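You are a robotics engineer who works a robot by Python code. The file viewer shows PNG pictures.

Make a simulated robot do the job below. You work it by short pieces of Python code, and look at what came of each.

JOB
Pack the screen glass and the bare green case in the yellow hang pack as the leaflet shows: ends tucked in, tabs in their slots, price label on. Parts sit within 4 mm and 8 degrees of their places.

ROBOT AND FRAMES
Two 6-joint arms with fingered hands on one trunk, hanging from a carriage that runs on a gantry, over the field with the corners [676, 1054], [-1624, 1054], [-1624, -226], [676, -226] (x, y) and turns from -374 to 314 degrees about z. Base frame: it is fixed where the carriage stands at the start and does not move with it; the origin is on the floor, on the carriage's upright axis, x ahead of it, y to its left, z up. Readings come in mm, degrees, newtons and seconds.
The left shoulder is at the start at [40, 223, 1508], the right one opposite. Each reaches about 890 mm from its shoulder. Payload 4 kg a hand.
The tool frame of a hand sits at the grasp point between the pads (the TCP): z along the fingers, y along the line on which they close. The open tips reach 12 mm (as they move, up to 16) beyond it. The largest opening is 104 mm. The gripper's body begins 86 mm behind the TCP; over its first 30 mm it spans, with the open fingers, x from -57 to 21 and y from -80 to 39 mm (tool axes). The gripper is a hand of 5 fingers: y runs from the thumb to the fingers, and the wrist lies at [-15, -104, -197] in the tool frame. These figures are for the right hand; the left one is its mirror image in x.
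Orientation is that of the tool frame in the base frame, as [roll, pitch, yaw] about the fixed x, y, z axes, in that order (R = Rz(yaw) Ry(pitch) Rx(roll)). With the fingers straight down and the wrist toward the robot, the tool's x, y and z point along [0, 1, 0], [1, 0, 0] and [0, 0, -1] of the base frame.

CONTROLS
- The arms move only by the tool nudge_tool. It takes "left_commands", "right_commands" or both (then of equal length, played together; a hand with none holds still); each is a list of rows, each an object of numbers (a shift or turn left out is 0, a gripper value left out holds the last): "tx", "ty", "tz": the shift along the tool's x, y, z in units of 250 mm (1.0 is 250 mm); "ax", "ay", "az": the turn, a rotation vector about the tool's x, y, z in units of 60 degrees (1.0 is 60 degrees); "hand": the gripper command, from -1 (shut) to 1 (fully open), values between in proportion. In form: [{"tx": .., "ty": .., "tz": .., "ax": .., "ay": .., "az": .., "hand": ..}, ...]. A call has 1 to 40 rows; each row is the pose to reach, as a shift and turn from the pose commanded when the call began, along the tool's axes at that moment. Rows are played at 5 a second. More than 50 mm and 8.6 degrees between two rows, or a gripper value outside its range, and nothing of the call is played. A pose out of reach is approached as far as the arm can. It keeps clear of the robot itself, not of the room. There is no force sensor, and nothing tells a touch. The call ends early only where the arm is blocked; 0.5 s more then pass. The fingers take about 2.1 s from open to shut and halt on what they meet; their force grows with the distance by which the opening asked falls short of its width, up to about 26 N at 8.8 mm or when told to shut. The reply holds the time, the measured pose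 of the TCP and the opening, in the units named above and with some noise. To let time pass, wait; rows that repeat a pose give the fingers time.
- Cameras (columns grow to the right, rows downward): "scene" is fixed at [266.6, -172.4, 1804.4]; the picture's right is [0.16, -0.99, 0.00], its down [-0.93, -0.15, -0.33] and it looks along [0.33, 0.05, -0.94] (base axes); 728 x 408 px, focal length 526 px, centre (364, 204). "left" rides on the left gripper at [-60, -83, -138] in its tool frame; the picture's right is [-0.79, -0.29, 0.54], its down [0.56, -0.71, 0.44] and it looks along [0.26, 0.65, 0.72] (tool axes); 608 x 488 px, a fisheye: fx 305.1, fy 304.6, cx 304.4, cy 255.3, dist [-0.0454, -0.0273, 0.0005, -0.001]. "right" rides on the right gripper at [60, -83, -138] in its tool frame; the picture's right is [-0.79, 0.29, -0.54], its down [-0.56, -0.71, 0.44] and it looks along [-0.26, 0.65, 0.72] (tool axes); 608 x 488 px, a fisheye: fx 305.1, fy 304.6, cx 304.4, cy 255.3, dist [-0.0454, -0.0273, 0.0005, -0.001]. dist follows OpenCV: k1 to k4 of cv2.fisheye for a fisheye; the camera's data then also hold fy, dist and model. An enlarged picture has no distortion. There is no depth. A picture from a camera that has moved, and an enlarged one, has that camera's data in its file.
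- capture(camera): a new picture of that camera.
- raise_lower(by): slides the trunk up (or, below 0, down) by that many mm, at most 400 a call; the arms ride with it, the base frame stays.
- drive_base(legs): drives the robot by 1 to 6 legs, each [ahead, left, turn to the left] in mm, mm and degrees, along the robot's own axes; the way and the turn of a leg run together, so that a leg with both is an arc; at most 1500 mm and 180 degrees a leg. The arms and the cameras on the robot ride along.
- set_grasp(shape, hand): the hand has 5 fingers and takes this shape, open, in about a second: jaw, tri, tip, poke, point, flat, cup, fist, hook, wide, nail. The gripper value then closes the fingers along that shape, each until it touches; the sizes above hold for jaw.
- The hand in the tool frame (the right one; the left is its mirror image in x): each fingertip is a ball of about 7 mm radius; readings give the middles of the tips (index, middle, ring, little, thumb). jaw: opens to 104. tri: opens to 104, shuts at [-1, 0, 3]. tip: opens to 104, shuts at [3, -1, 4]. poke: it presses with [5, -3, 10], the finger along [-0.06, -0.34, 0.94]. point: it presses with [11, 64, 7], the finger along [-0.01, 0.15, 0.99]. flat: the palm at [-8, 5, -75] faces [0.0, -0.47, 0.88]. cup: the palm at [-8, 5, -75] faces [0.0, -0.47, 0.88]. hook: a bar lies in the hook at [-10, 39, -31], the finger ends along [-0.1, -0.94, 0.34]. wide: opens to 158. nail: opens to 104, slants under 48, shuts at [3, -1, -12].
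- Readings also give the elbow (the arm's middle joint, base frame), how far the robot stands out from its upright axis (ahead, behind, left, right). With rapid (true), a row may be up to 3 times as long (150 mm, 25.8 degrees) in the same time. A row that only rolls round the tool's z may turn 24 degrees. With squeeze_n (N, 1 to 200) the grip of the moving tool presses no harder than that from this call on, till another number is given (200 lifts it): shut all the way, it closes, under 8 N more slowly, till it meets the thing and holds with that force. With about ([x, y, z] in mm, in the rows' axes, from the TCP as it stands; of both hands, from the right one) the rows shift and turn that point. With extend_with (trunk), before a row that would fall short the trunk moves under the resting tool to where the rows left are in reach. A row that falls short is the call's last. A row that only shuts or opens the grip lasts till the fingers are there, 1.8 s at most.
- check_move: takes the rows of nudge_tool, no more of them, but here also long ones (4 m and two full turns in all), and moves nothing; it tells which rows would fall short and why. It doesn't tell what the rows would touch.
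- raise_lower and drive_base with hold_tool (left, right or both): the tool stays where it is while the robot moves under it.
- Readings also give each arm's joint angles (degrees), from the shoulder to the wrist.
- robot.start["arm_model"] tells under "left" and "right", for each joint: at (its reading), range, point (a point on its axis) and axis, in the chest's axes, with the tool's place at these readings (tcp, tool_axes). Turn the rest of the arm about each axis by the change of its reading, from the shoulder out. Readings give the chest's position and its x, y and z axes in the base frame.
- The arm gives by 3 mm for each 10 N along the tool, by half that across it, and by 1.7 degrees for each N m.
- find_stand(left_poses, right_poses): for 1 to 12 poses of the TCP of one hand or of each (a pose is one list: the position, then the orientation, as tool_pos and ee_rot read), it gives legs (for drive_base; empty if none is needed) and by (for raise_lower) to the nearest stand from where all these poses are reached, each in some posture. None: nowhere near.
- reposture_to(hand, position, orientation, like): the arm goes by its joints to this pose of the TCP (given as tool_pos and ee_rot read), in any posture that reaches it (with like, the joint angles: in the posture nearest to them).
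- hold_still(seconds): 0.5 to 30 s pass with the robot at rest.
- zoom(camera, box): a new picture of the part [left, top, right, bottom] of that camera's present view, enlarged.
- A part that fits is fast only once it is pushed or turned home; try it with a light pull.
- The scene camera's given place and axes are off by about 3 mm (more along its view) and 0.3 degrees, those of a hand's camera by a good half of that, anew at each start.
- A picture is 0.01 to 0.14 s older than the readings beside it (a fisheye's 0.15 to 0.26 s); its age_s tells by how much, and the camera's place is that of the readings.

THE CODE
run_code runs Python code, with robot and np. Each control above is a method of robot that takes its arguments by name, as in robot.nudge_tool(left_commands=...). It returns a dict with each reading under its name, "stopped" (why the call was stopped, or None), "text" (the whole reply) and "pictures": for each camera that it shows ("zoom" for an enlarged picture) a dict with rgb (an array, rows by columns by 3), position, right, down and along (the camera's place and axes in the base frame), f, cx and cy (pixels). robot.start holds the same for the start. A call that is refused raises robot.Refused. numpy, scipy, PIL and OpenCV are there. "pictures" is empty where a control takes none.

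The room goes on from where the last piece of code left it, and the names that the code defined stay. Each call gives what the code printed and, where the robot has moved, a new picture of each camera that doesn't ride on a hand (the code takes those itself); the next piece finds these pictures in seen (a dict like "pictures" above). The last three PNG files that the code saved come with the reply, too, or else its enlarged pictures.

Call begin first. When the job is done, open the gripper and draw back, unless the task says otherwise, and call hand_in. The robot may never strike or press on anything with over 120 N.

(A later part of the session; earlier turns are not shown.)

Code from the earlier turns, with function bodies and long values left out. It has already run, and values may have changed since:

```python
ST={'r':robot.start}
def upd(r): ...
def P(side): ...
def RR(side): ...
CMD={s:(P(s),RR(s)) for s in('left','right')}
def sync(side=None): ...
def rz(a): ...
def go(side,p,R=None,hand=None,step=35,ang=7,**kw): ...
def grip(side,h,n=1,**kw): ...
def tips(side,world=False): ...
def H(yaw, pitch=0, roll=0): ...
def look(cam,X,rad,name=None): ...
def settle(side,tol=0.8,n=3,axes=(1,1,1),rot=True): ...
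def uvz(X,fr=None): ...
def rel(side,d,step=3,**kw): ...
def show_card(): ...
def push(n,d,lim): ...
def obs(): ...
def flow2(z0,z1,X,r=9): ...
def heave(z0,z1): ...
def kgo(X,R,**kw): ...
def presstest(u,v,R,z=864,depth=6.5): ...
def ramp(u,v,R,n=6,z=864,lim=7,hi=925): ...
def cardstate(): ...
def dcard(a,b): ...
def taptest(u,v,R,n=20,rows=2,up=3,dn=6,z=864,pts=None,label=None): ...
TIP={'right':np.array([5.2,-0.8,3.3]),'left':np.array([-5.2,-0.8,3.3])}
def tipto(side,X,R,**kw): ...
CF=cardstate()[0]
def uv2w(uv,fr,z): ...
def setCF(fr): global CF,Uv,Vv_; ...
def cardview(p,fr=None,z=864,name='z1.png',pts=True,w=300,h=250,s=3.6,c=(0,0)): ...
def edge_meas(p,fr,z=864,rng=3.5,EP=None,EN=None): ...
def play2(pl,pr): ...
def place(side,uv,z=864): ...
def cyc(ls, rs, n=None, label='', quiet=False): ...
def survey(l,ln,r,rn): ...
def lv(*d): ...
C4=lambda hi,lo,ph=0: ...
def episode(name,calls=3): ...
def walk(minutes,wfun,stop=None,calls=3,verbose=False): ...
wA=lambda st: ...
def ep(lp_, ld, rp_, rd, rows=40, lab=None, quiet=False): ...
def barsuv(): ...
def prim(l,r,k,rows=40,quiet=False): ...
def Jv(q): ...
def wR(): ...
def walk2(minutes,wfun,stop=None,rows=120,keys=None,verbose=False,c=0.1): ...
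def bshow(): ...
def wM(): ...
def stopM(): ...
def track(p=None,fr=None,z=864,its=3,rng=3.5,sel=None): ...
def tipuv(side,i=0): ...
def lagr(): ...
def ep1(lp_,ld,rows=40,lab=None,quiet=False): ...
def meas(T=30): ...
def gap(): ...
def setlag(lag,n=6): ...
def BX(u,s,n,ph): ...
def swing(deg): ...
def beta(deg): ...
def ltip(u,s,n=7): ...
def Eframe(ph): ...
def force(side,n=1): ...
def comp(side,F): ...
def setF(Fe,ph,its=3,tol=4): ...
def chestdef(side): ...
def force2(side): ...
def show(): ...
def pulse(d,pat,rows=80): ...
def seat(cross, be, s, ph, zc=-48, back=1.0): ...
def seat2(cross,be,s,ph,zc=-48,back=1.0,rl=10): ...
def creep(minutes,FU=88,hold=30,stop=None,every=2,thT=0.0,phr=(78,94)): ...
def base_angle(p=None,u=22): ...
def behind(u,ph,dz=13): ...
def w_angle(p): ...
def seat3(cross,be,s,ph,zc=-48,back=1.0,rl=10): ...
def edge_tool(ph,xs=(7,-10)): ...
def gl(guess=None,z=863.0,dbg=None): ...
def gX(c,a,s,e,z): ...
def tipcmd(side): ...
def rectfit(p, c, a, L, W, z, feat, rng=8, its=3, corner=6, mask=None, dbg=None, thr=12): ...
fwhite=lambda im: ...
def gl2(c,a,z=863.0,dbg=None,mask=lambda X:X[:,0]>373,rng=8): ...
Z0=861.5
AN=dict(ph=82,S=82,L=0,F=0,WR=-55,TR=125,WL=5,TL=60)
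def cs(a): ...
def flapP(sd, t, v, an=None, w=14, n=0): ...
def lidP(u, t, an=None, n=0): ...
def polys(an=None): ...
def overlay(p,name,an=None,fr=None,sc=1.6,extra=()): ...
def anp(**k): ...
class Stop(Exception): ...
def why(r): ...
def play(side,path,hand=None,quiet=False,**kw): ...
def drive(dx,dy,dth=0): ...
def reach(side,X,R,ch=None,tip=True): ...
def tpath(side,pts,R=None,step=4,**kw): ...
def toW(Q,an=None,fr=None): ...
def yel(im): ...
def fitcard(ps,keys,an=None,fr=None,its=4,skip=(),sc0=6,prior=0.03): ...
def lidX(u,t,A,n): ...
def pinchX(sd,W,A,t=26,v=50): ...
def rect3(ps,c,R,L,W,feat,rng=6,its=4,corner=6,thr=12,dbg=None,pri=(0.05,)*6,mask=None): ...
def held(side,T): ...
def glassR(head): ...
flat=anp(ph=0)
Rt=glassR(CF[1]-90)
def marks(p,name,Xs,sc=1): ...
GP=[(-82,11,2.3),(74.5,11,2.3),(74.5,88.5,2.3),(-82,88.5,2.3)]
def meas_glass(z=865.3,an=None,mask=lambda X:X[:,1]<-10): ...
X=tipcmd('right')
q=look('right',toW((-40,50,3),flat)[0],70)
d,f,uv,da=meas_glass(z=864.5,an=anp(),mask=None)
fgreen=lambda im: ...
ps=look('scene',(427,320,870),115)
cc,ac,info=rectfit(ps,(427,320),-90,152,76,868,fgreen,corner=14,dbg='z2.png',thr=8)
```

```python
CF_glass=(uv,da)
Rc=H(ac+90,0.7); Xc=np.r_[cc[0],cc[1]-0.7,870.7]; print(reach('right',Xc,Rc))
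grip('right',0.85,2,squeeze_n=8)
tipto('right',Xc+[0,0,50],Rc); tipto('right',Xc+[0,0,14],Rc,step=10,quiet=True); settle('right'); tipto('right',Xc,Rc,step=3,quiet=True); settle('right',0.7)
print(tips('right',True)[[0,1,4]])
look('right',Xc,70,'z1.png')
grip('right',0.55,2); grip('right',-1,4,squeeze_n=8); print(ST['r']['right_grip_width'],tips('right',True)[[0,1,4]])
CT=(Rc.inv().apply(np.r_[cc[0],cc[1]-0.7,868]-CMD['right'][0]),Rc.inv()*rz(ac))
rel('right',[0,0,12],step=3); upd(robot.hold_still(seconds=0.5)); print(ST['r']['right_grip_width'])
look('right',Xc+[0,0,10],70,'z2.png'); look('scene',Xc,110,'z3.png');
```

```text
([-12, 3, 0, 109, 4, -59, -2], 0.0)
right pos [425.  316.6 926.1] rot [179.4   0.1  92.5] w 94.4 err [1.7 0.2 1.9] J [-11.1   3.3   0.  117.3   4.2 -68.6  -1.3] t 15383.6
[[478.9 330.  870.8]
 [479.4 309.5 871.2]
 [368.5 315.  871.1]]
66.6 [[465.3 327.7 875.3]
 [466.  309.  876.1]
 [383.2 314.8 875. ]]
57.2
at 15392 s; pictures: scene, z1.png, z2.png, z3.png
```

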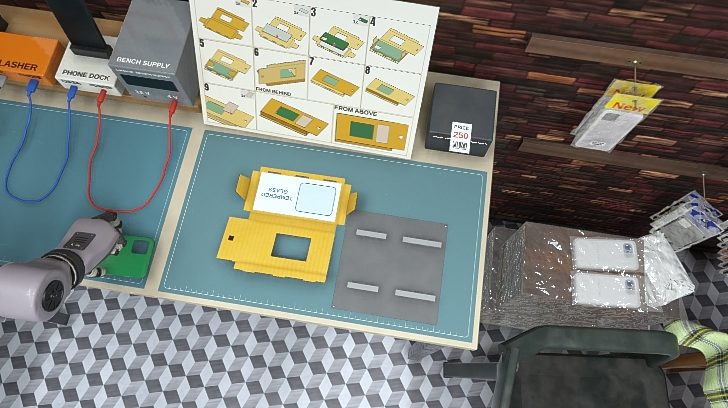

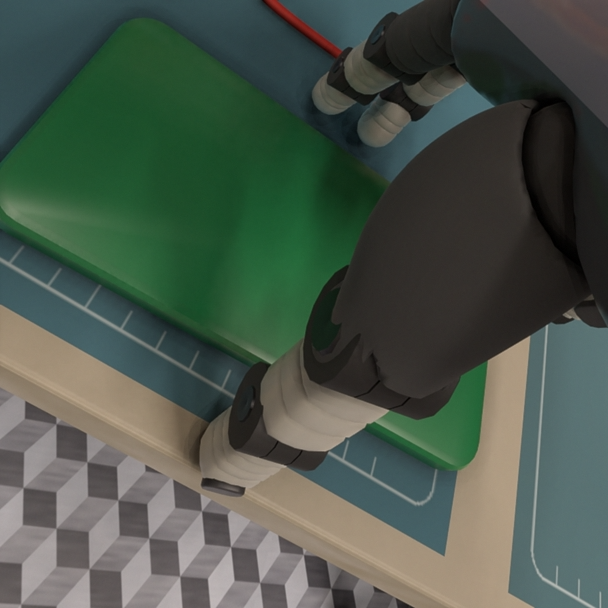

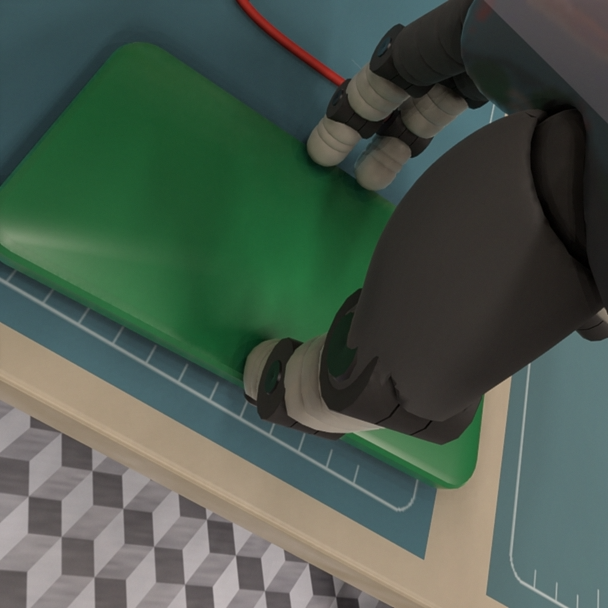

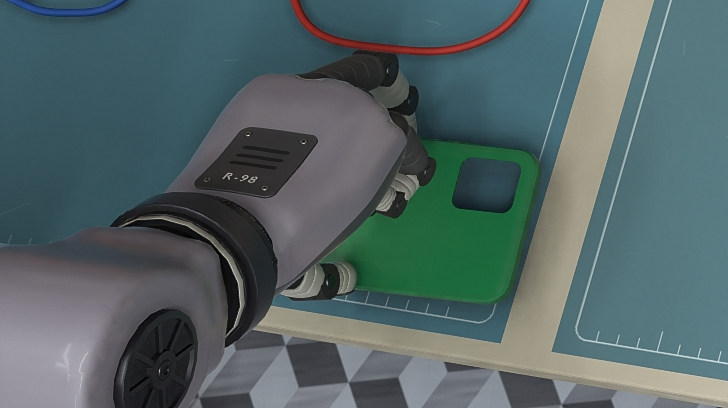

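```python
grip('right',0.8,5)
ps=look('scene',(427,300,870),115)
Xc=np.r_[cc[0],cc[1]-0.7,868.0]
tipto('right',Xc+[0,0,8],Rc,step=4,quiet=True); settle('right'); tipto('right',Xc,Rc,step=2,quiet=True); settle('right',0.6)
print(tips('right',True)[[0,1,4]])
grip('right',0.55,2); print(ST['r']['right_grip_width'],tips('right',True)[[0,1,4]])
grip('right',-1,4,squeeze_n=6); print(ST['r']['right_grip_width'],tips('right',True)[[0,1,4]])
CT=(RR('right').inv().apply(np.r_[cc[0],cc[1]-0.7,868]-P('right')),RR('right').inv()*rz(ac))
rel('right',[0,0,12],step=3); upd(robot.hold_still(seconds=0.5)); print(ST['r']['right_grip_width'])
look('right',Xc+[0,0,10],70,'z2.png'); look('scene',Xc,110,'z3.png');
```

```text
[[476.6 327.5 868.9]
 [477.4 308.3 868.6]
 [368.8 312.9 868.8]]
80.0 [[466.7 327.  868.3]
 [466.8 307.4 868. ]
 [377.6 313.1 867.9]]
73.8 [[465.4 325.7 867.4]
 [465.3 307.3 868.8]
 [377.7 313.  868.2]]
73.8
at 15401 s; pictures: scene, z2.png, z3.png
```

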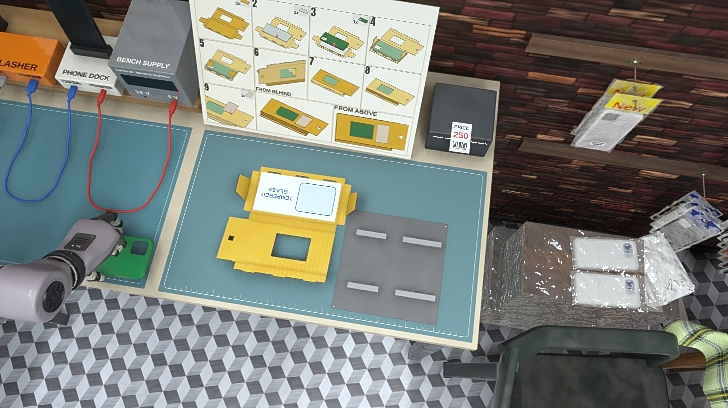

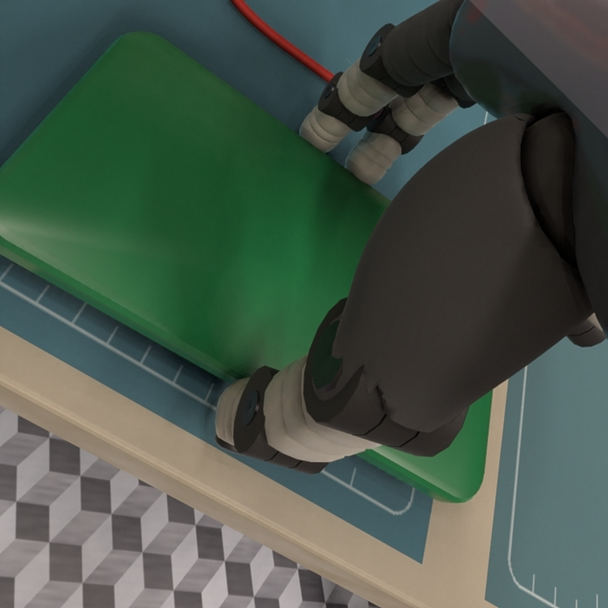

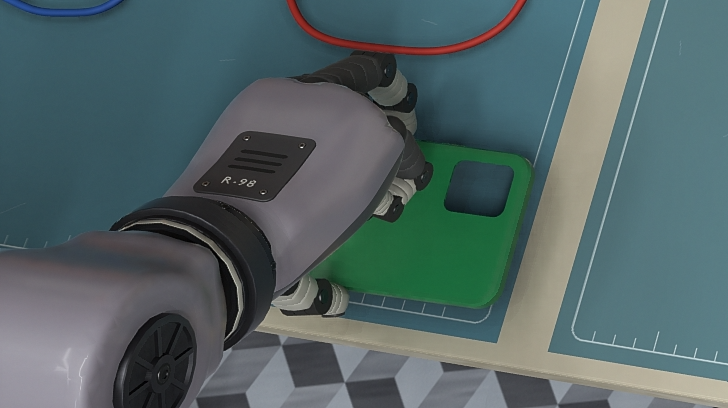

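```python
TIP['right']=CT[0].copy(); print(CT[0])
rel('right',[20,0,42],step=8); print(ST['r']['right_grip_width'])
drive(0,-316); print(ST['r']['right_grip_width'])
flat=anp(ph=0)
Xt=toW((-3.75,50.0,0),flat)[0]; Rt=rz(CF[1]-90)*CT[1].inv(); print(Xt,Rt.as_euler('xyz',degrees=True))
tipto('right',np.r_[Xt[:2],918],Rt,step=14); tipto('right',np.r_[Xt[:2],877],Rt,step=6,quiet=True); settle('right',0.6); print(ST['r']['right_grip_width'],tips('right',True)[[0,1,4]])
def rrect(L,W,r,c=(0,0),z=0):
    out=[]
    for sx,sy,a0 in ((1,1,0),(-1,1,90),(-1,-1,180),(1,-1,270)):
        for t in np.linspace(a0,a0+90,5): out.append((c[0]+sx*(L/2-r)+r*cs(t)[0],c[1]+sy*(W/2-r)+r*cs(t)[1],z))
    return out
def meas_case(z,mask=None,name='z1.png',rng=5):
    ps=look('scene',(565,-10,868),115)
    d,f=fitcard([ps],['x','y','a','S','WR','TR'],an=anp(),sc0=3)
    c2,a2,info=rectfit(ps,toW((-3.75,50,0),flat,f)[0],f[1]-90,153,76.5,z,fgreen,corner=14,thr=8,rng=rng,mask=mask); uv=uvz(np.r_[c2,0],f)[:2]; print(info,'uv',uv,'ang',round(a2+90-f[1],2))
    overlay(ps,name,d,f,extra=[rrect(152,76,11,(-3.75,50),z-Z0)])
    return d,f,uv,a2+90-f[1]
d,f,uv,da=meas_case(875.5)
q=look('right',Xt+[0,30,10],80); overlay(q,'z2.png',d,f,extra=[rrect(152,76,11,(-3.75,50),875.5-Z0)])
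```

```text
[0.8 0.5 4. ]
73.8
['robot x, y, heading: [8.5, 287.1, -0.6]', 'chest position: [7.2, 289.9, 1407.9]'] []
left pos [ 463.7  482.3 1093.7] rot [160.1   0.1  14.4] w 0.1 err [0. 0. 0.] J [ 11.2  28.5   0.  119.1  80.9 -87.9 -43.3] t 15404.9
right pos [440.4   3.2 924.7] rot [179.4   0.1  92.2] w 73.8 err [0. 0. 0.] J [ -7.9   3.3   0.  114.3   4.2 -68.8  -1.5] t 15404.9
73.8
[587.    0.5 861.5] [179.3   0.1  90.6]
right pos [584.6   0.4 921.3] rot [179.2   0.3  90.7] w 73.8 err [-1.9  0.7 -0.7] J [ 16.2   1.8   0.   85.4   2.5 -63.7  -1.7] t 15407.5
74.0 [[628.7   9.2 875.6]
 [627.2  -8.5 876.4]
 [540.   -0.5 875.2]]
fit [537.1  -3.8] 0.68 {'ph': -0.1, 'S': 10.2, 'L': 0.0, 'F': -0.9, 'WR': -2.5, 'TR': 64.0, 'WL': 6.8, 'TL': 61.5, 'tilt': 0.0} n 134 med 0.16
{'f': (25, 0.3), 'b': (11, 1.0), 'l': (12, -0.3), 'r': (14, -0.2)} uv [-3.1 45.8] ang -0.58
at 15411 s; pictures: scene, z1.png, z2.png
```

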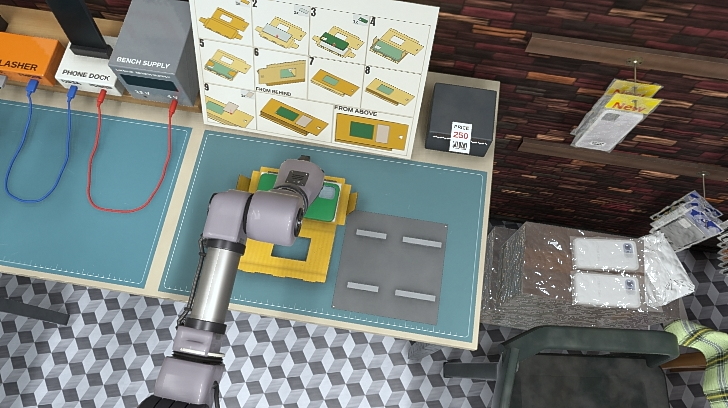

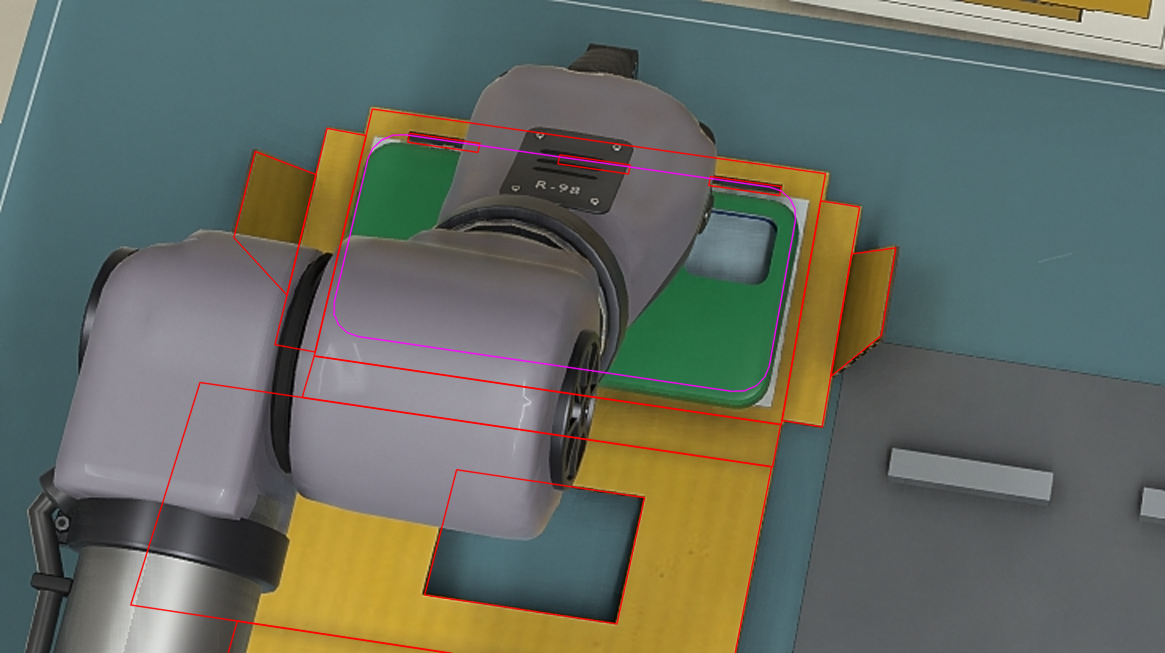

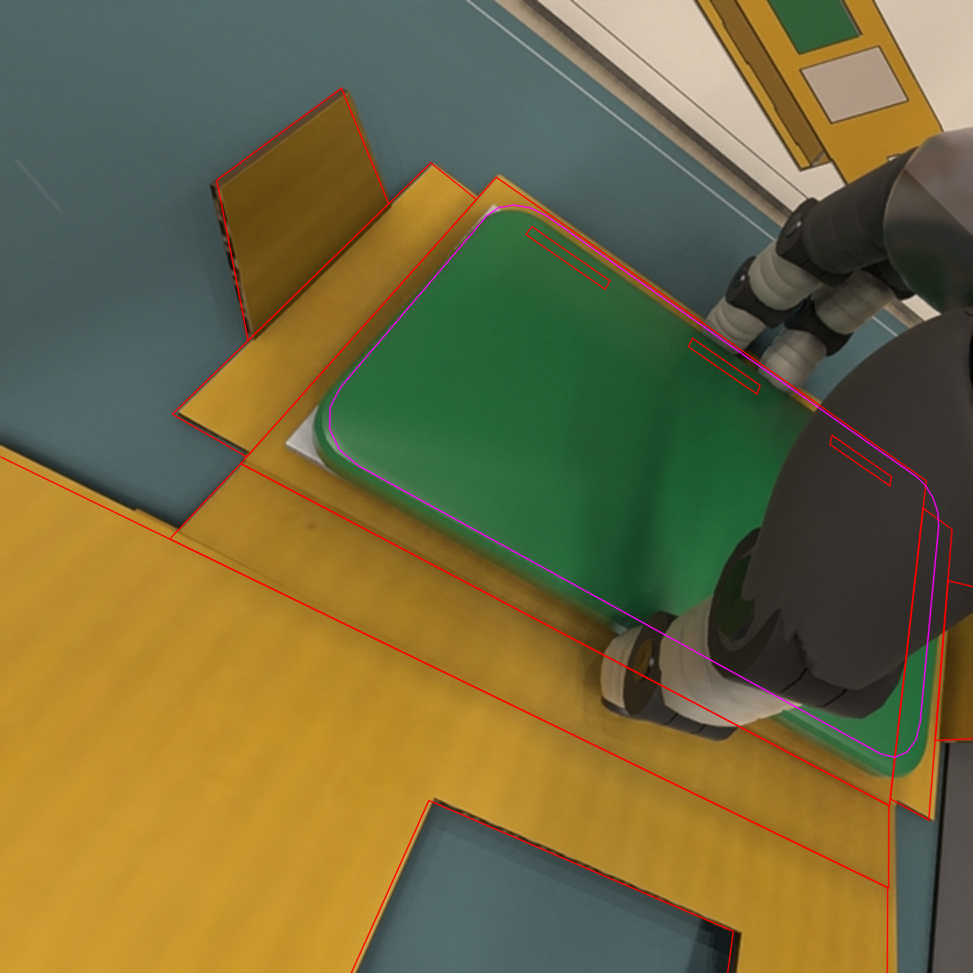

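```python
print(P('right'),CMD['right'][0])
p0=P('right'); want=p0+[3.2,0.6,0]
rel('right',[2.2,0.6,0],step=1); upd(robot.hold_still(seconds=0.5)); print(P('right'),want)
for k in range(3):
    e=want-P('right'); e[2]=0
    if np.abs(e).max()<0.7: break
    rel('right',e*0.7,step=1); upd(robot.hold_still(seconds=0.5)); print(P('right'))
rel('right',[0,0,872.2-tips('right',True)[[0,1,4],2].mean()],step=1); upd(robot.hold_still(seconds=0.5)); print(P('right'),tips('right',True)[[0,1,4]],ST['r']['right_grip_width'])
d,f,uv,da=meas_case(869.8)
```

```text
[585.    0.6 879.4] [586.5  -0.3 881. ]
[588.3   0.2 879.7] [588.2   1.2 879.4]
[588.1   0.4 880.8]
[588.6   1.3 881.1]
[589.9   1.7 876.7] [[633.6  10.3 872.9]
 [632.1  -7.4 873.7]
 [544.9   0.6 872.5]] 73.9
fit [537.   -3.9] 0.61 {'ph': -0.1, 'S': 10.0, 'L': 0.0, 'F': -0.9, 'WR': -0.7, 'TR': 66.7, 'WL': 6.8, 'TL': 61.5, 'tilt': 0.0} n 133 med 0.18
{'f': (25, 0.2), 'b': (0, 1.8), 'l': (12, -0.1), 'r': (14, -0.2)} uv [-4.7 49.8] ang -0.84
at 15416 s; pictures: scene, z1.png
```

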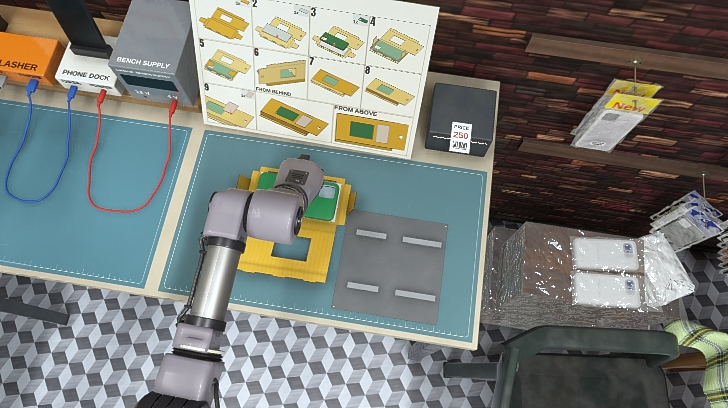

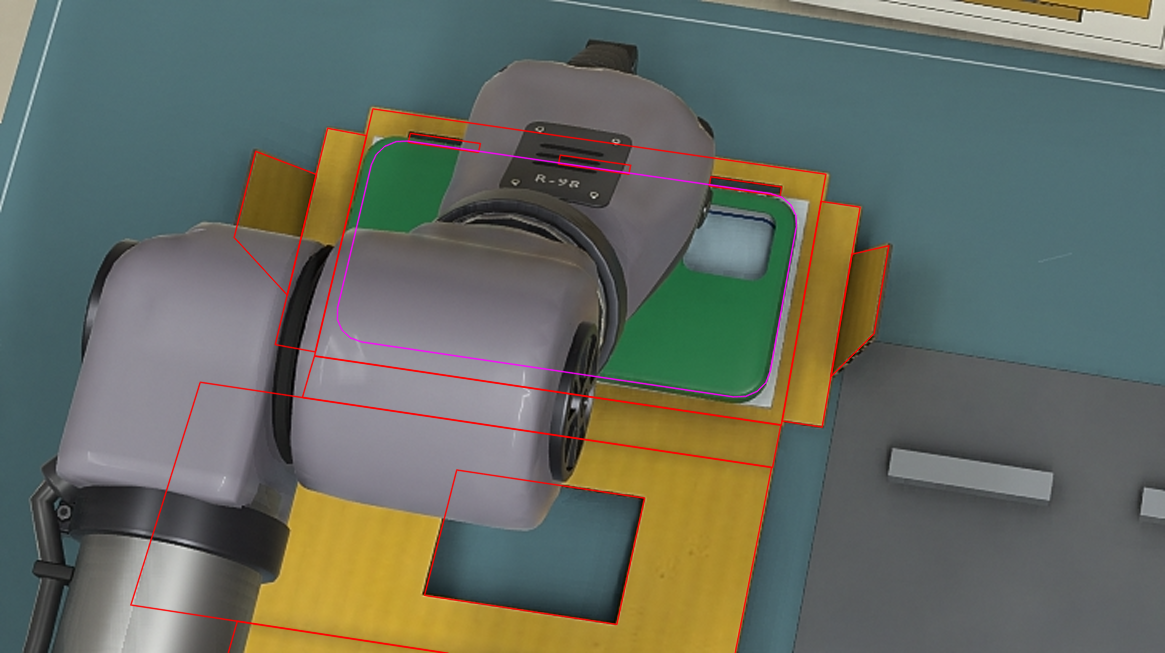

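```python
rel('right',[0,-1.3,0],step=1); upd(robot.hold_still(seconds=0.5)); print(P('right'))
grip('right',0.55,4); print(ST['r']['right_grip_width'])
rel('right',[0,0,3],step=1); grip('right',0.68,2); rel('right',[0,0,15],step=3)
look('right',Xt+[0,30,10],80,'z2.png')
TIP['right']=np.array([-0.5,0,3.5])
rel('right',[0,0,60],step=15); go('right',[560,60,1060],H(60,15))
drive(20,-290)
d,f,uv,da=meas_case(869.8)
```

```text
[588.4  -0.2 875.5]
79.4
right pos [ 558.1   59.8 1060.1] rot [165.1   0.1 149.8] w 86.7 err [-1.9 -0.2  0.1] J [ 22.2  17.1   0.  101.3  60.1 -88.3 -44.7] t 15425.7
['robot x, y, heading: [20.3, -0.8, -1.3]', 'chest position: [23.1, -2.4, 1407.8]'] []
left pos [ 478.9  187.8 1092.2] rot [160.1   0.2  14.2] w 0.1 err [0. 0. 0.] J [ 11.2  28.5   0.  119.1  80.9 -87.9 -43.3] t 15428.0
right pos [ 573.3 -235.5 1059.4] rot [165.1   0.1 149.4] w 86.7 err [0. 0. 0.] J [ 22.2  17.2   0.  101.2  60.  -88.2 -44.6] t 15428.0
fit [536.8  -4. ] 0.58 {'ph': -0.1, 'S': 10.4, 'L': 0.0, 'F': -0.9, 'WR': 1.0, 'TR': 65.1, 'WL': 6.8, 'TL': 61.5, 'tilt': 0.0} n 205 med 0.19
{'f': (25, 0.5), 'b': (0, 1.3), 'l': (42, -0.5), 'r': (42, -0.5)} uv [-3.8 48.7] ang -0.85
at 15428 s; pictures: scene, z2.png, z1.png
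```

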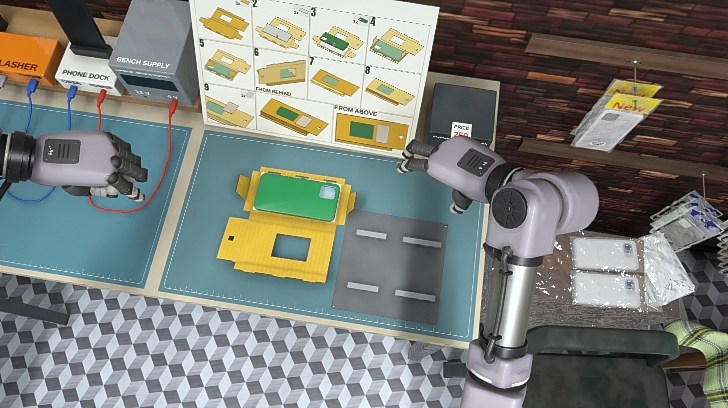

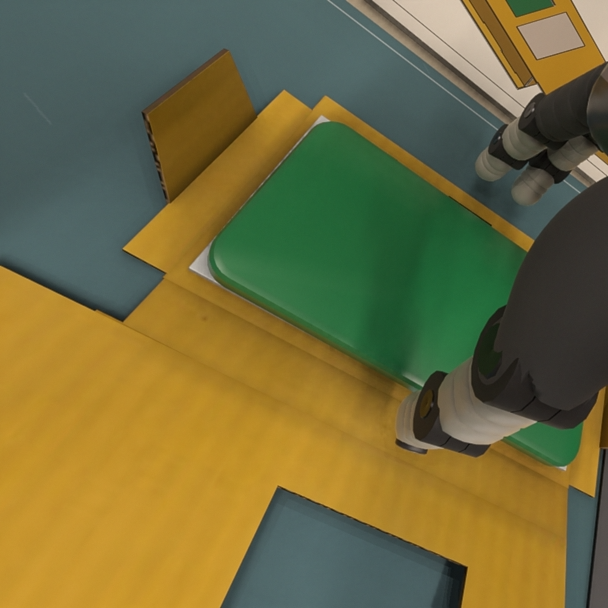

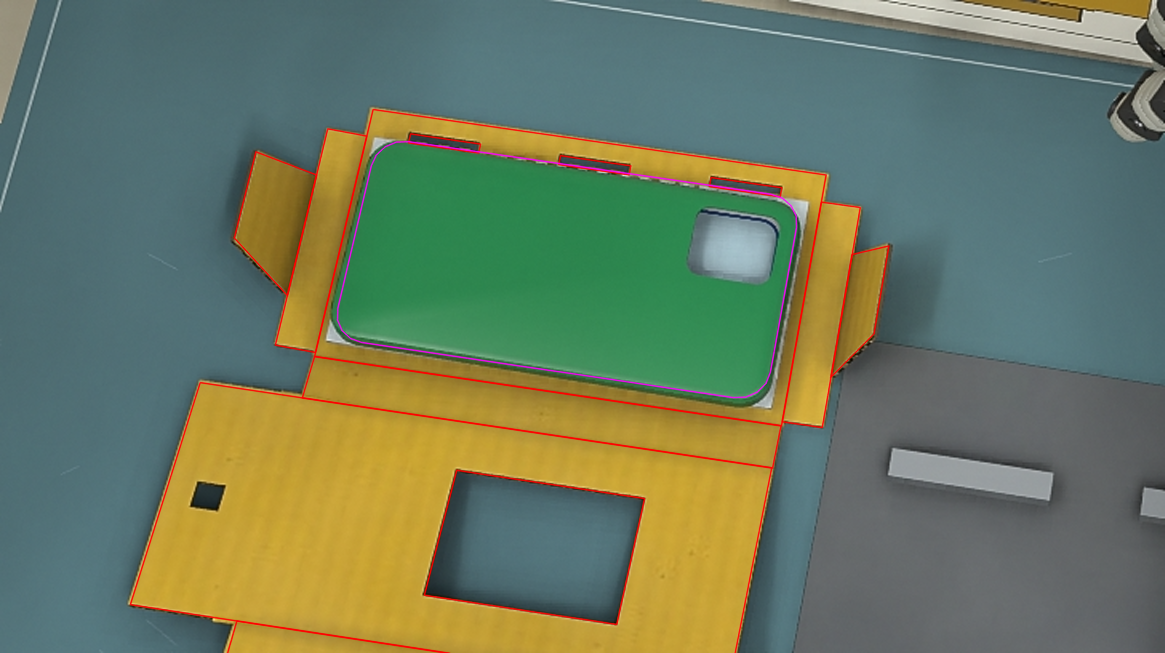

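```python
AN.update(d); AN.update(WR=0,ph=0); setCF(f)
upd(robot.raise_lower(by=-50)); sync()
RL=H(-88,30); Xh=toW((-12,48,0))[0]; Xh[2]=882.2; print(reach('left',Xh,RL))
grip('right',-0.42,4,squeeze_n=200); TIP['right']=np.array([-1.,0,3])
Rp=H(90+CF[1],12); X=pinchX('R',0,74,t=16); print(X,reach('right',X,Rp),reach('right',pinchX('R',112,78,t=16),Rp))
tipto('left',Xh+[0,25,70],RL); tipto('left',Xh+[0,0,7],RL,step=12); settle('left')
tipto('right',X-Rp.apply([0,0,45]),Rp); tipto('right',X-Rp.apply([0,0,22]),Rp,step=8,quiet=True); settle('right'); 
look('right',X,60,'z1.png')
tipto('right',X,Rp,step=4); settle('right'); print(tips('right',True)[[0,1,4]])
tipto('left',Xh+[0,0,-1.5],RL,step=2); print(force('left',2),tips('left',True)[0])
look('right',X,60,'z2.png');
```

```text
([36, -4, 0, 53, 64, -85, -89], 0.0)
[ 587.8 -100.4  876.9] ([37, -3, 0, 58, 46, -93, -86], 0.0) ([36, -6, 0, 61, 44, -94, -84], 0.0)
left pos [585.3  34.3 955.5] rot [149.9  -0.1   1.7] w 0.1 err [-4.5 -0.3  0. ] J [ 31.6  -1.3   0.   72.9  65.8 -92.6 -75.5] t 15433.1
left pos [588.8  10.8 891.6] rot [149.9  -0.1   1.8] w 0.1 err [-1.   1.2 -0.9] J [ 34.5  -3.7   0.   56.4  63.9 -85.7 -87.3] t 15434.7
right pos [ 585.8 -110.2  921.1] rot [ 168.1   -0.1 -179.3] w 31.2 err [-1.1  0.2 -2.7] J [ 35.5  -2.7   0.   68.   47.6 -99.4 -80.1] t 15438.0
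right pos [ 588.5 -100.9  881. ] rot [ 168.     0.  -179.4] w 31.3 err [1.7 0.1 1.2] J [ 37.   -3.4   0.   57.7  46.4 -93.1 -86.2] t 15442.1
[[ 578.3  -77.2  880.7]
 [ 595.2  -77.7  881.6]
 [ 587.5 -123.1  872.1]]
left pos [589.2   9.2 884.8] rot [150.   -0.1   1.8] w 0.1 err [-0.6 -0.4  0.8] J [ 35.5  -3.6   0.   53.2  64.1 -84.7 -89.2] t 15443.9
[ 4.4  3.8 -4.1] [584.    7.2 881.6]
at 15444 s; pictures: scene, z1.png, z2.png
```

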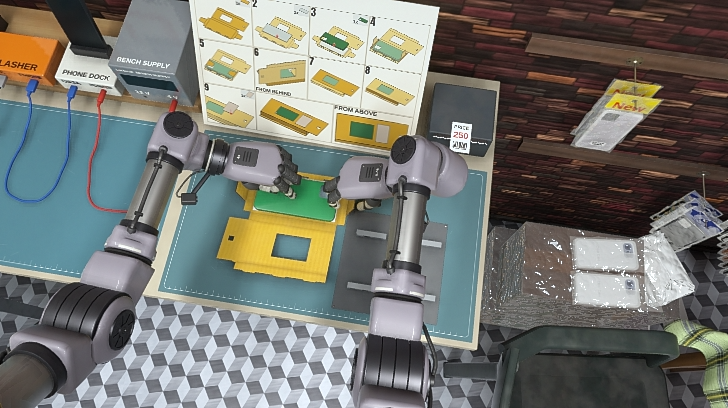

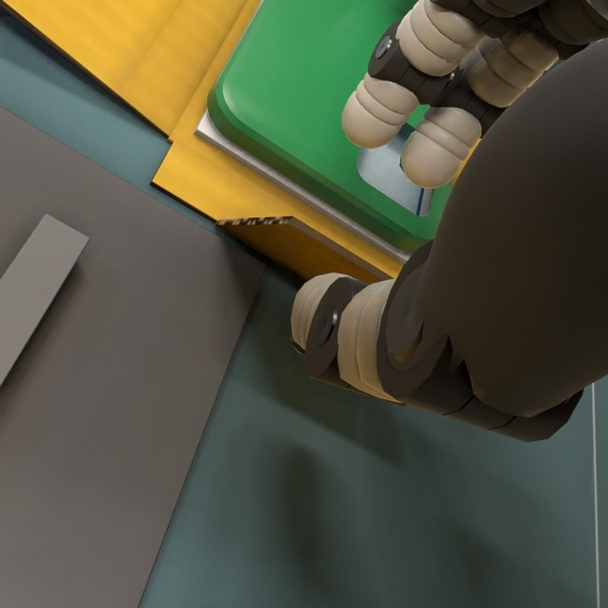

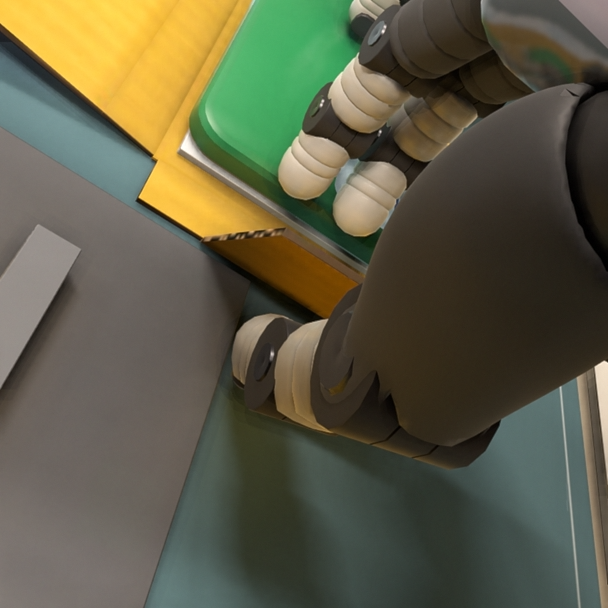

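```python
tipto('left',Xh+[0,0,-3],RL,step=2); print(force('left',1),tips('left',True)[0])
grip('right',-1,5); print(ST['r']['right_grip_width'],tips('right',True)[[0,1,4]])
q=look('right',X,55); overlay(q,'z1.png',anp(WR=0,TR=76))
tpath('right',[pinchX('R',W,76,t=16) for W in np.arange(0,61,6)],Rp,step=2)
upd(robot.hold_still(seconds=0.5)); print(tips('right',True)[[0,1,4]],tipcmd('right'),force('left'))
q=look('right',X,55); overlay(q,'z2.png',anp(WR=60,TR=16))
q=look('left',X+[0,20,0],70); overlay(q,'z3.png',anp(WR=60,TR=16))
```

```text
left pos [590.1  10.1 883.8] rot [150.   -0.1   1.8] w 0.1 err [0.3 0.5 1.3] J [ 35.8  -3.6   0.   52.4  64.2 -84.5 -89.6] t 15445.1
[-2.  -0.8 -4.9] [585.    8.1 880.6]
0.0 [[ 580.4  -95.4  876.8]
 [ 595.9  -94.   878.1]
 [ 587.8 -105.2  876. ]]
right pos [584.2 -94.  891.8] rot [ 168.1    0.  -179.4] w 0.0 err [-2.5 -0.5 -0.3] J [ 36.   -4.6   0.   61.5  45.4 -94.7 -83.9] t 15450.6
[[578.3 -89.1 889.1]
 [593.8 -87.7 890.5]
 [583.9 -99.1 888.7]] [587.7 -92.8 889.1] [-3.4 -2.2 -5.3]
at 15451 s; pictures: scene, z1.png, z2.png, z3.png
```

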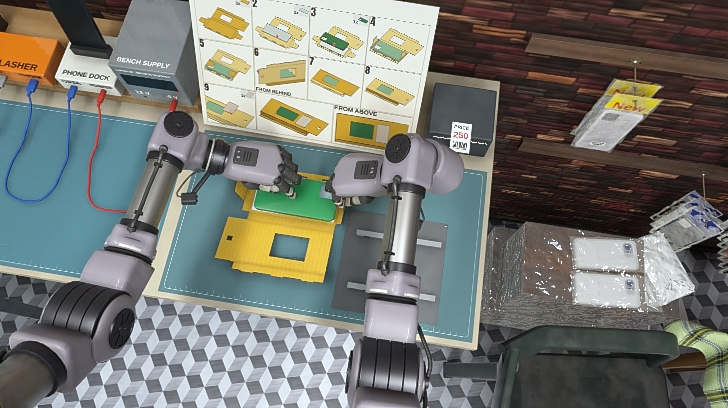

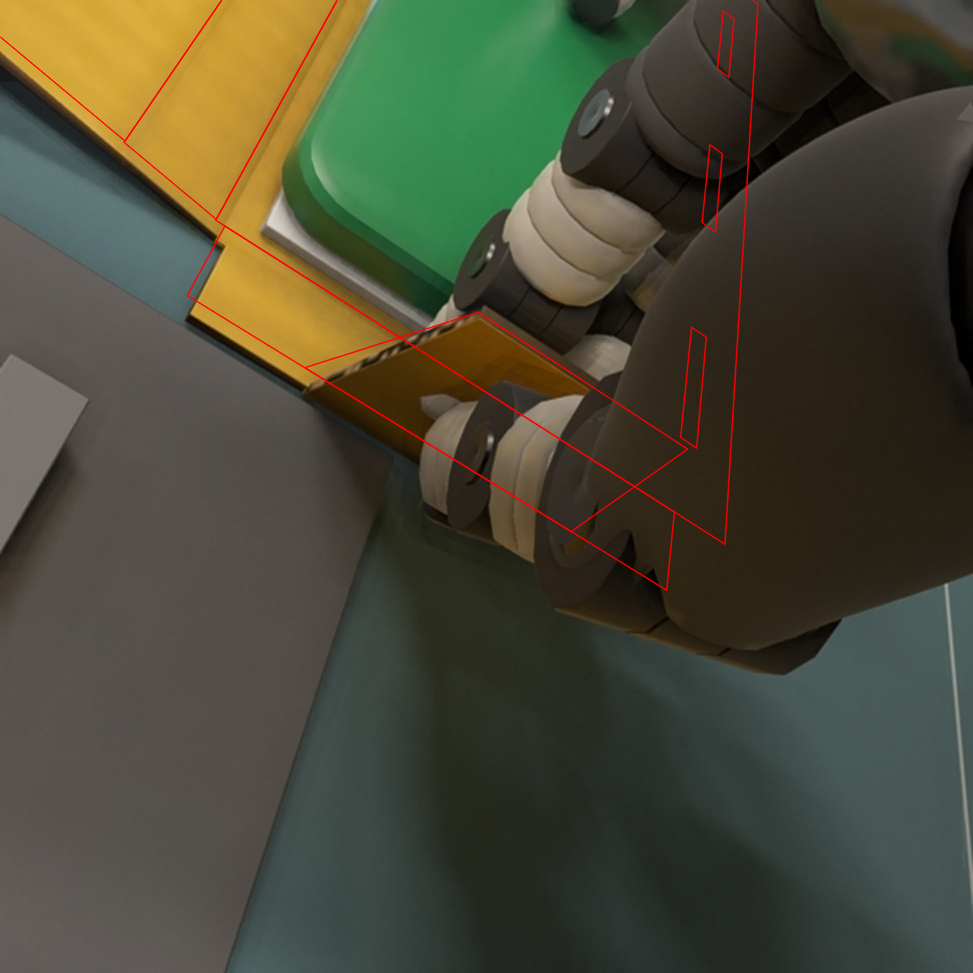

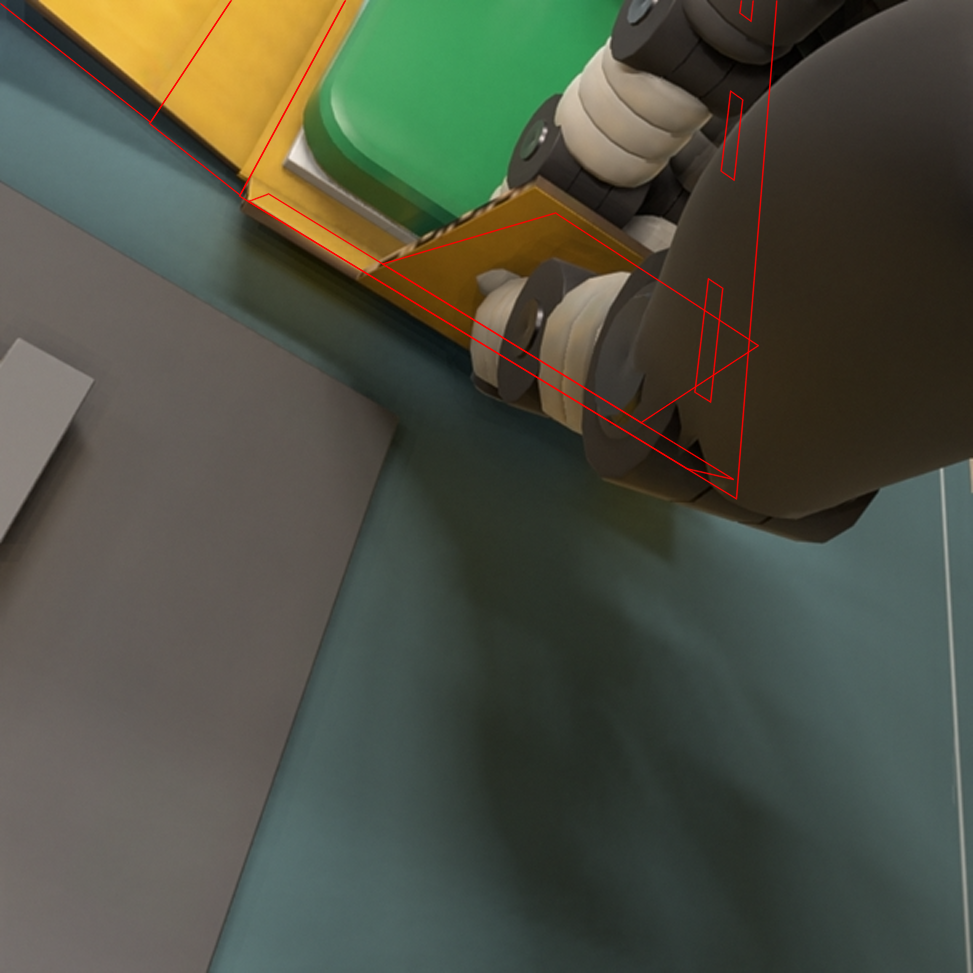

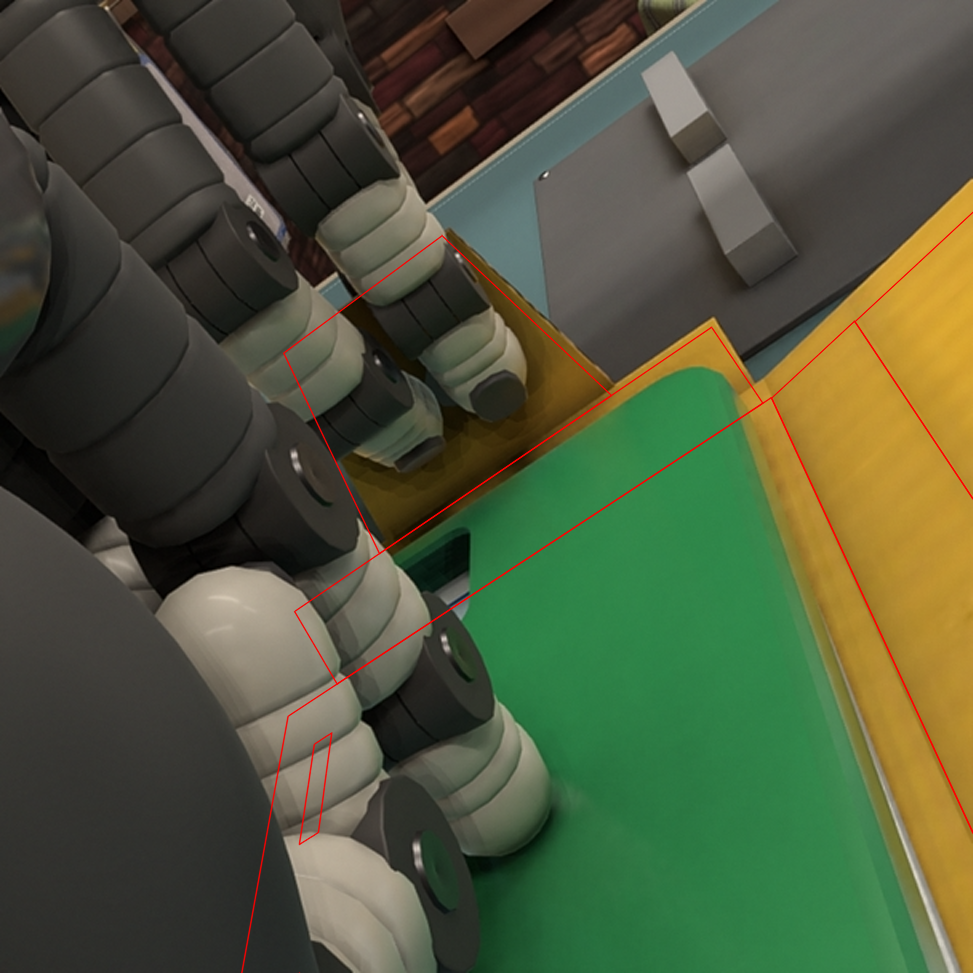

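```python
tpath('right',[pinchX('R',W,78,t=16)+[1.2,0,0] for W in np.arange(66,117,5)],Rp,step=2)
upd(robot.hold_still(seconds=1.0)); print(tips('right',True)[[0,1,4]],tipcmd('right'),force('left'))
q=look('right',X+[0,10,0],55); overlay(q,'z1.png',anp(WR=112,TR=-30))
grip('right',-0.5,4)
Xn=tipcmd('right'); tipto('right',Xn-Rp.apply([0,0,35]),Rp,step=6,quiet=True); tipto('right',[590,-200,960],H(87,15))
pp=look('scene',(565,-30,870),100); q=look('right',toW((80,50,15))[0],70); ql=look('left',toW((80,50,15))[0],70)
d,f=fitcard([pp],['x','y','a','S','WR','TR'],an=anp(WR=88,TR=0,tilt=0),skip=('WL','TL')); overlay(pp,'z2.png',d,f); overlay(q,'z3.png',d,f)
```

```text
right pos [586.8 -79.1 893.9] rot [ 168.     0.  -179.4] w 0.0 err [-0.9  0.7  1.2] J [ 36.3  -6.    0.   61.   44.3 -94.  -83.5] t 15454.0
[[580.8 -74.4 890.9]
 [596.3 -73.  892.2]
 [586.4 -84.4 890.4]] [588.7 -79.2 889.7] [-3.4 -0.8 -6.5]
right pos [ 586.5 -201.3  961.5] rot [165.1  -0.2 177. ] w 26.3 err [-2.5 -0.6 -1.4] J [  35.9    9.9    0.    72.9   62.2 -102.6  -75.5] t 15460.1
fit [537.    9.6] 0.53 {'ph': 0.0, 'S': 10.1, 'L': 0.0, 'F': -0.9, 'WR': 82.5, 'TR': 0.0, 'WL': 6.8, 'TL': 61.5, 'tilt': 0.0} n 113 med 0.24
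at 15460 s; pictures: scene, z1.png, z2.png, z3.png
```

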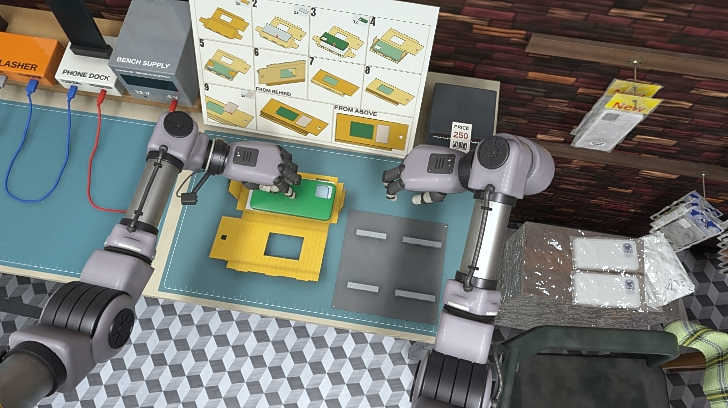

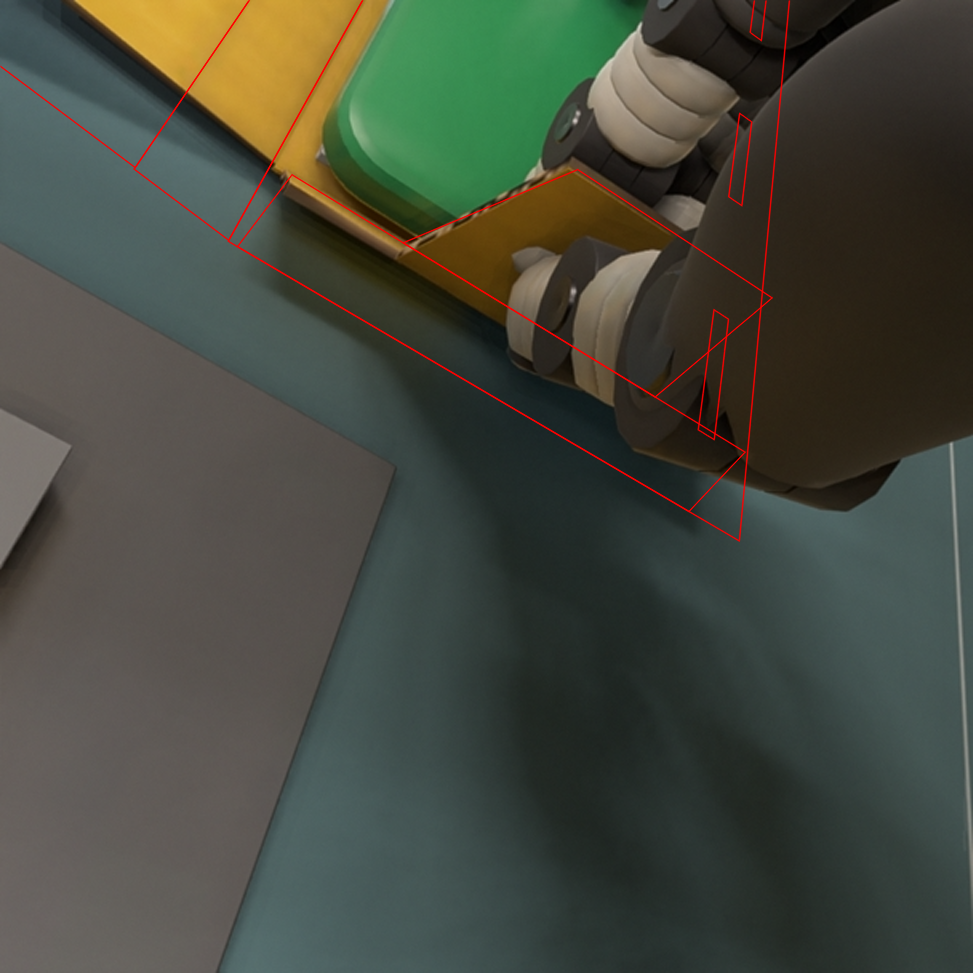

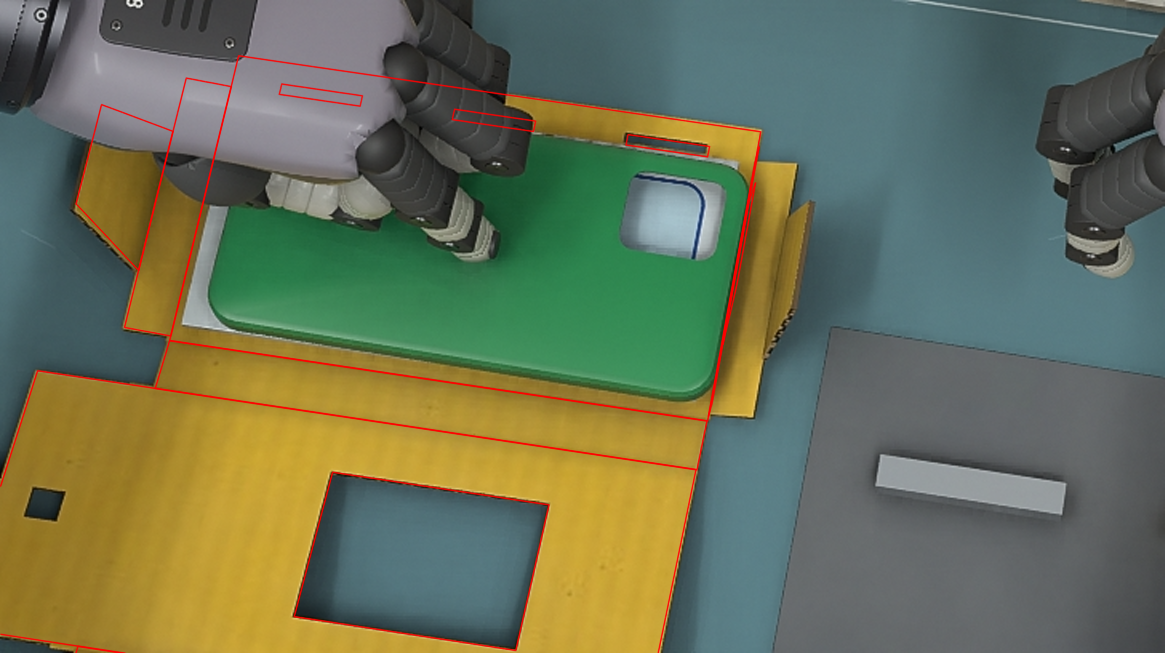

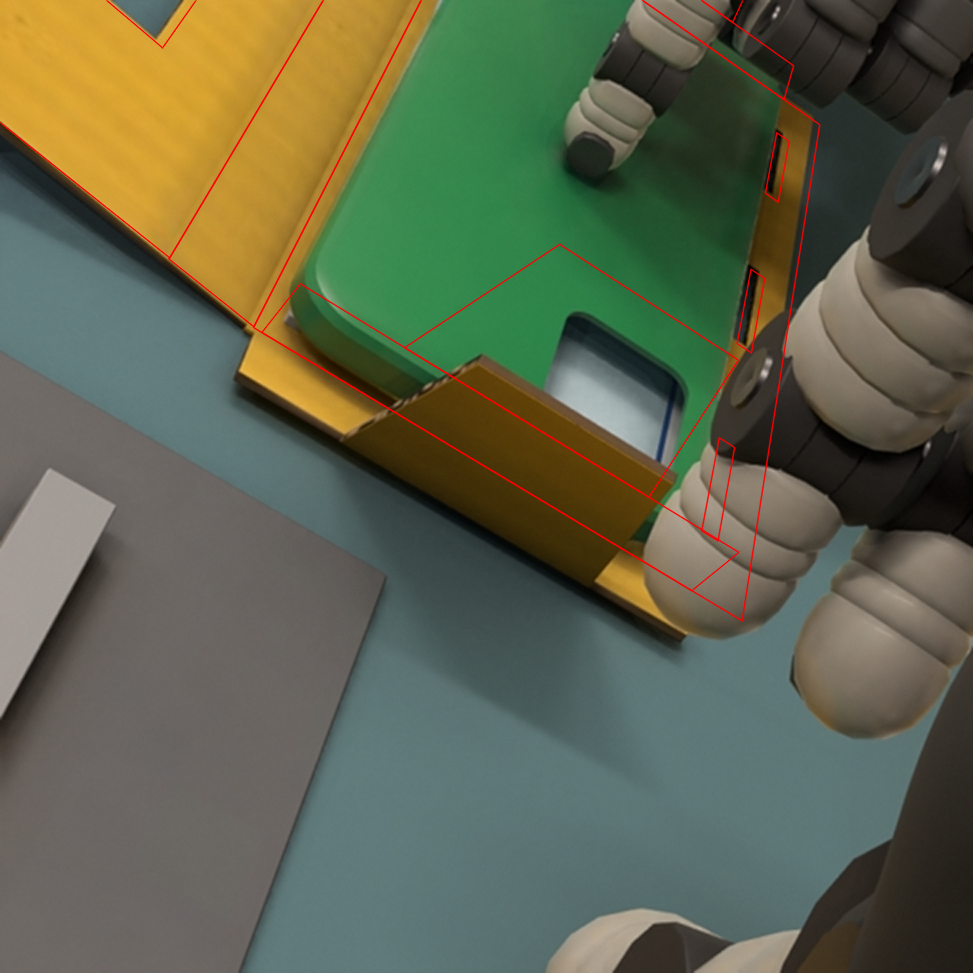

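```python
setCF(f)
X=tipcmd('left'); tipto('left',X+[0,0,8],RL,step=2,quiet=True); tipto('left',X+[0,10,70],RL,step=12,quiet=True); tipto('left',[575,200,975],H(-87,15))
AN.update(WR=28,TR=50)
def meas_all(name='z1.png',keys=('x','y','a','S','WR','TR','WL','TL'),cams=('right','left'),u0=-3.75,case=True,an=None,sc0=4):
    ps=look('scene',toW((-10,25,8),flat)[0],120); qs=[]
    for cam in cams: qs.append(look(cam,toW((70 if cam=='right' else -78,50,15),flat)[0],75))
    d,f=fitcard([ps],list(keys),an=anp() if an is None else an,sc0=sc0)
    if case:
        c2,a2,info=rectfit(ps,toW((u0,50,0),flat,f)[0],f[1]-90,154,75.6,869.8,fgreen,corner=14,thr=8,rng=6); uv=uvz(np.r_[c2,0],f)[:2]; print('case',info,'uv',uv,'ang',round(a2+90-f[1],2))
    overlay(ps,name,d,f,extra=[[(u,v,3) for u,v,_ in GP]] if case else [])
    for i,q in enumerate(qs): overlay(q,'h%d.png'%i,d,f,sc=1.3)
    meas_all.ps=ps; meas_all.qs=qs
    return d,f
d,f=meas_all(u0=2)
```

```text
left pos [580.6 201.9 977.2] rot [165.   -0.1   3.1] w 0.1 err [ 0.4  1.5 -1.2] J [  32.4   14.4    0.    80.5   66.9 -102.8  -70.6] t 15464.7
fit [536.8   9.7] 0.81 {'ph': 0.0, 'S': 10.7, 'L': 0.0, 'F': -0.9, 'WR': 15.5, 'TR': 59.2, 'WL': 4.0, 'TL': 63.3, 'tilt': 0.0} n 215 med 0.18
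case {'f': (24, 0.2), 'b': (24, 0.3), 'l': (43, 0.0), 'r': (43, -0.0)} uv [ 2.2 48.9] ang -0.88
at 15465 s; pictures: scene, z1.png, h0.png, h1.png
```

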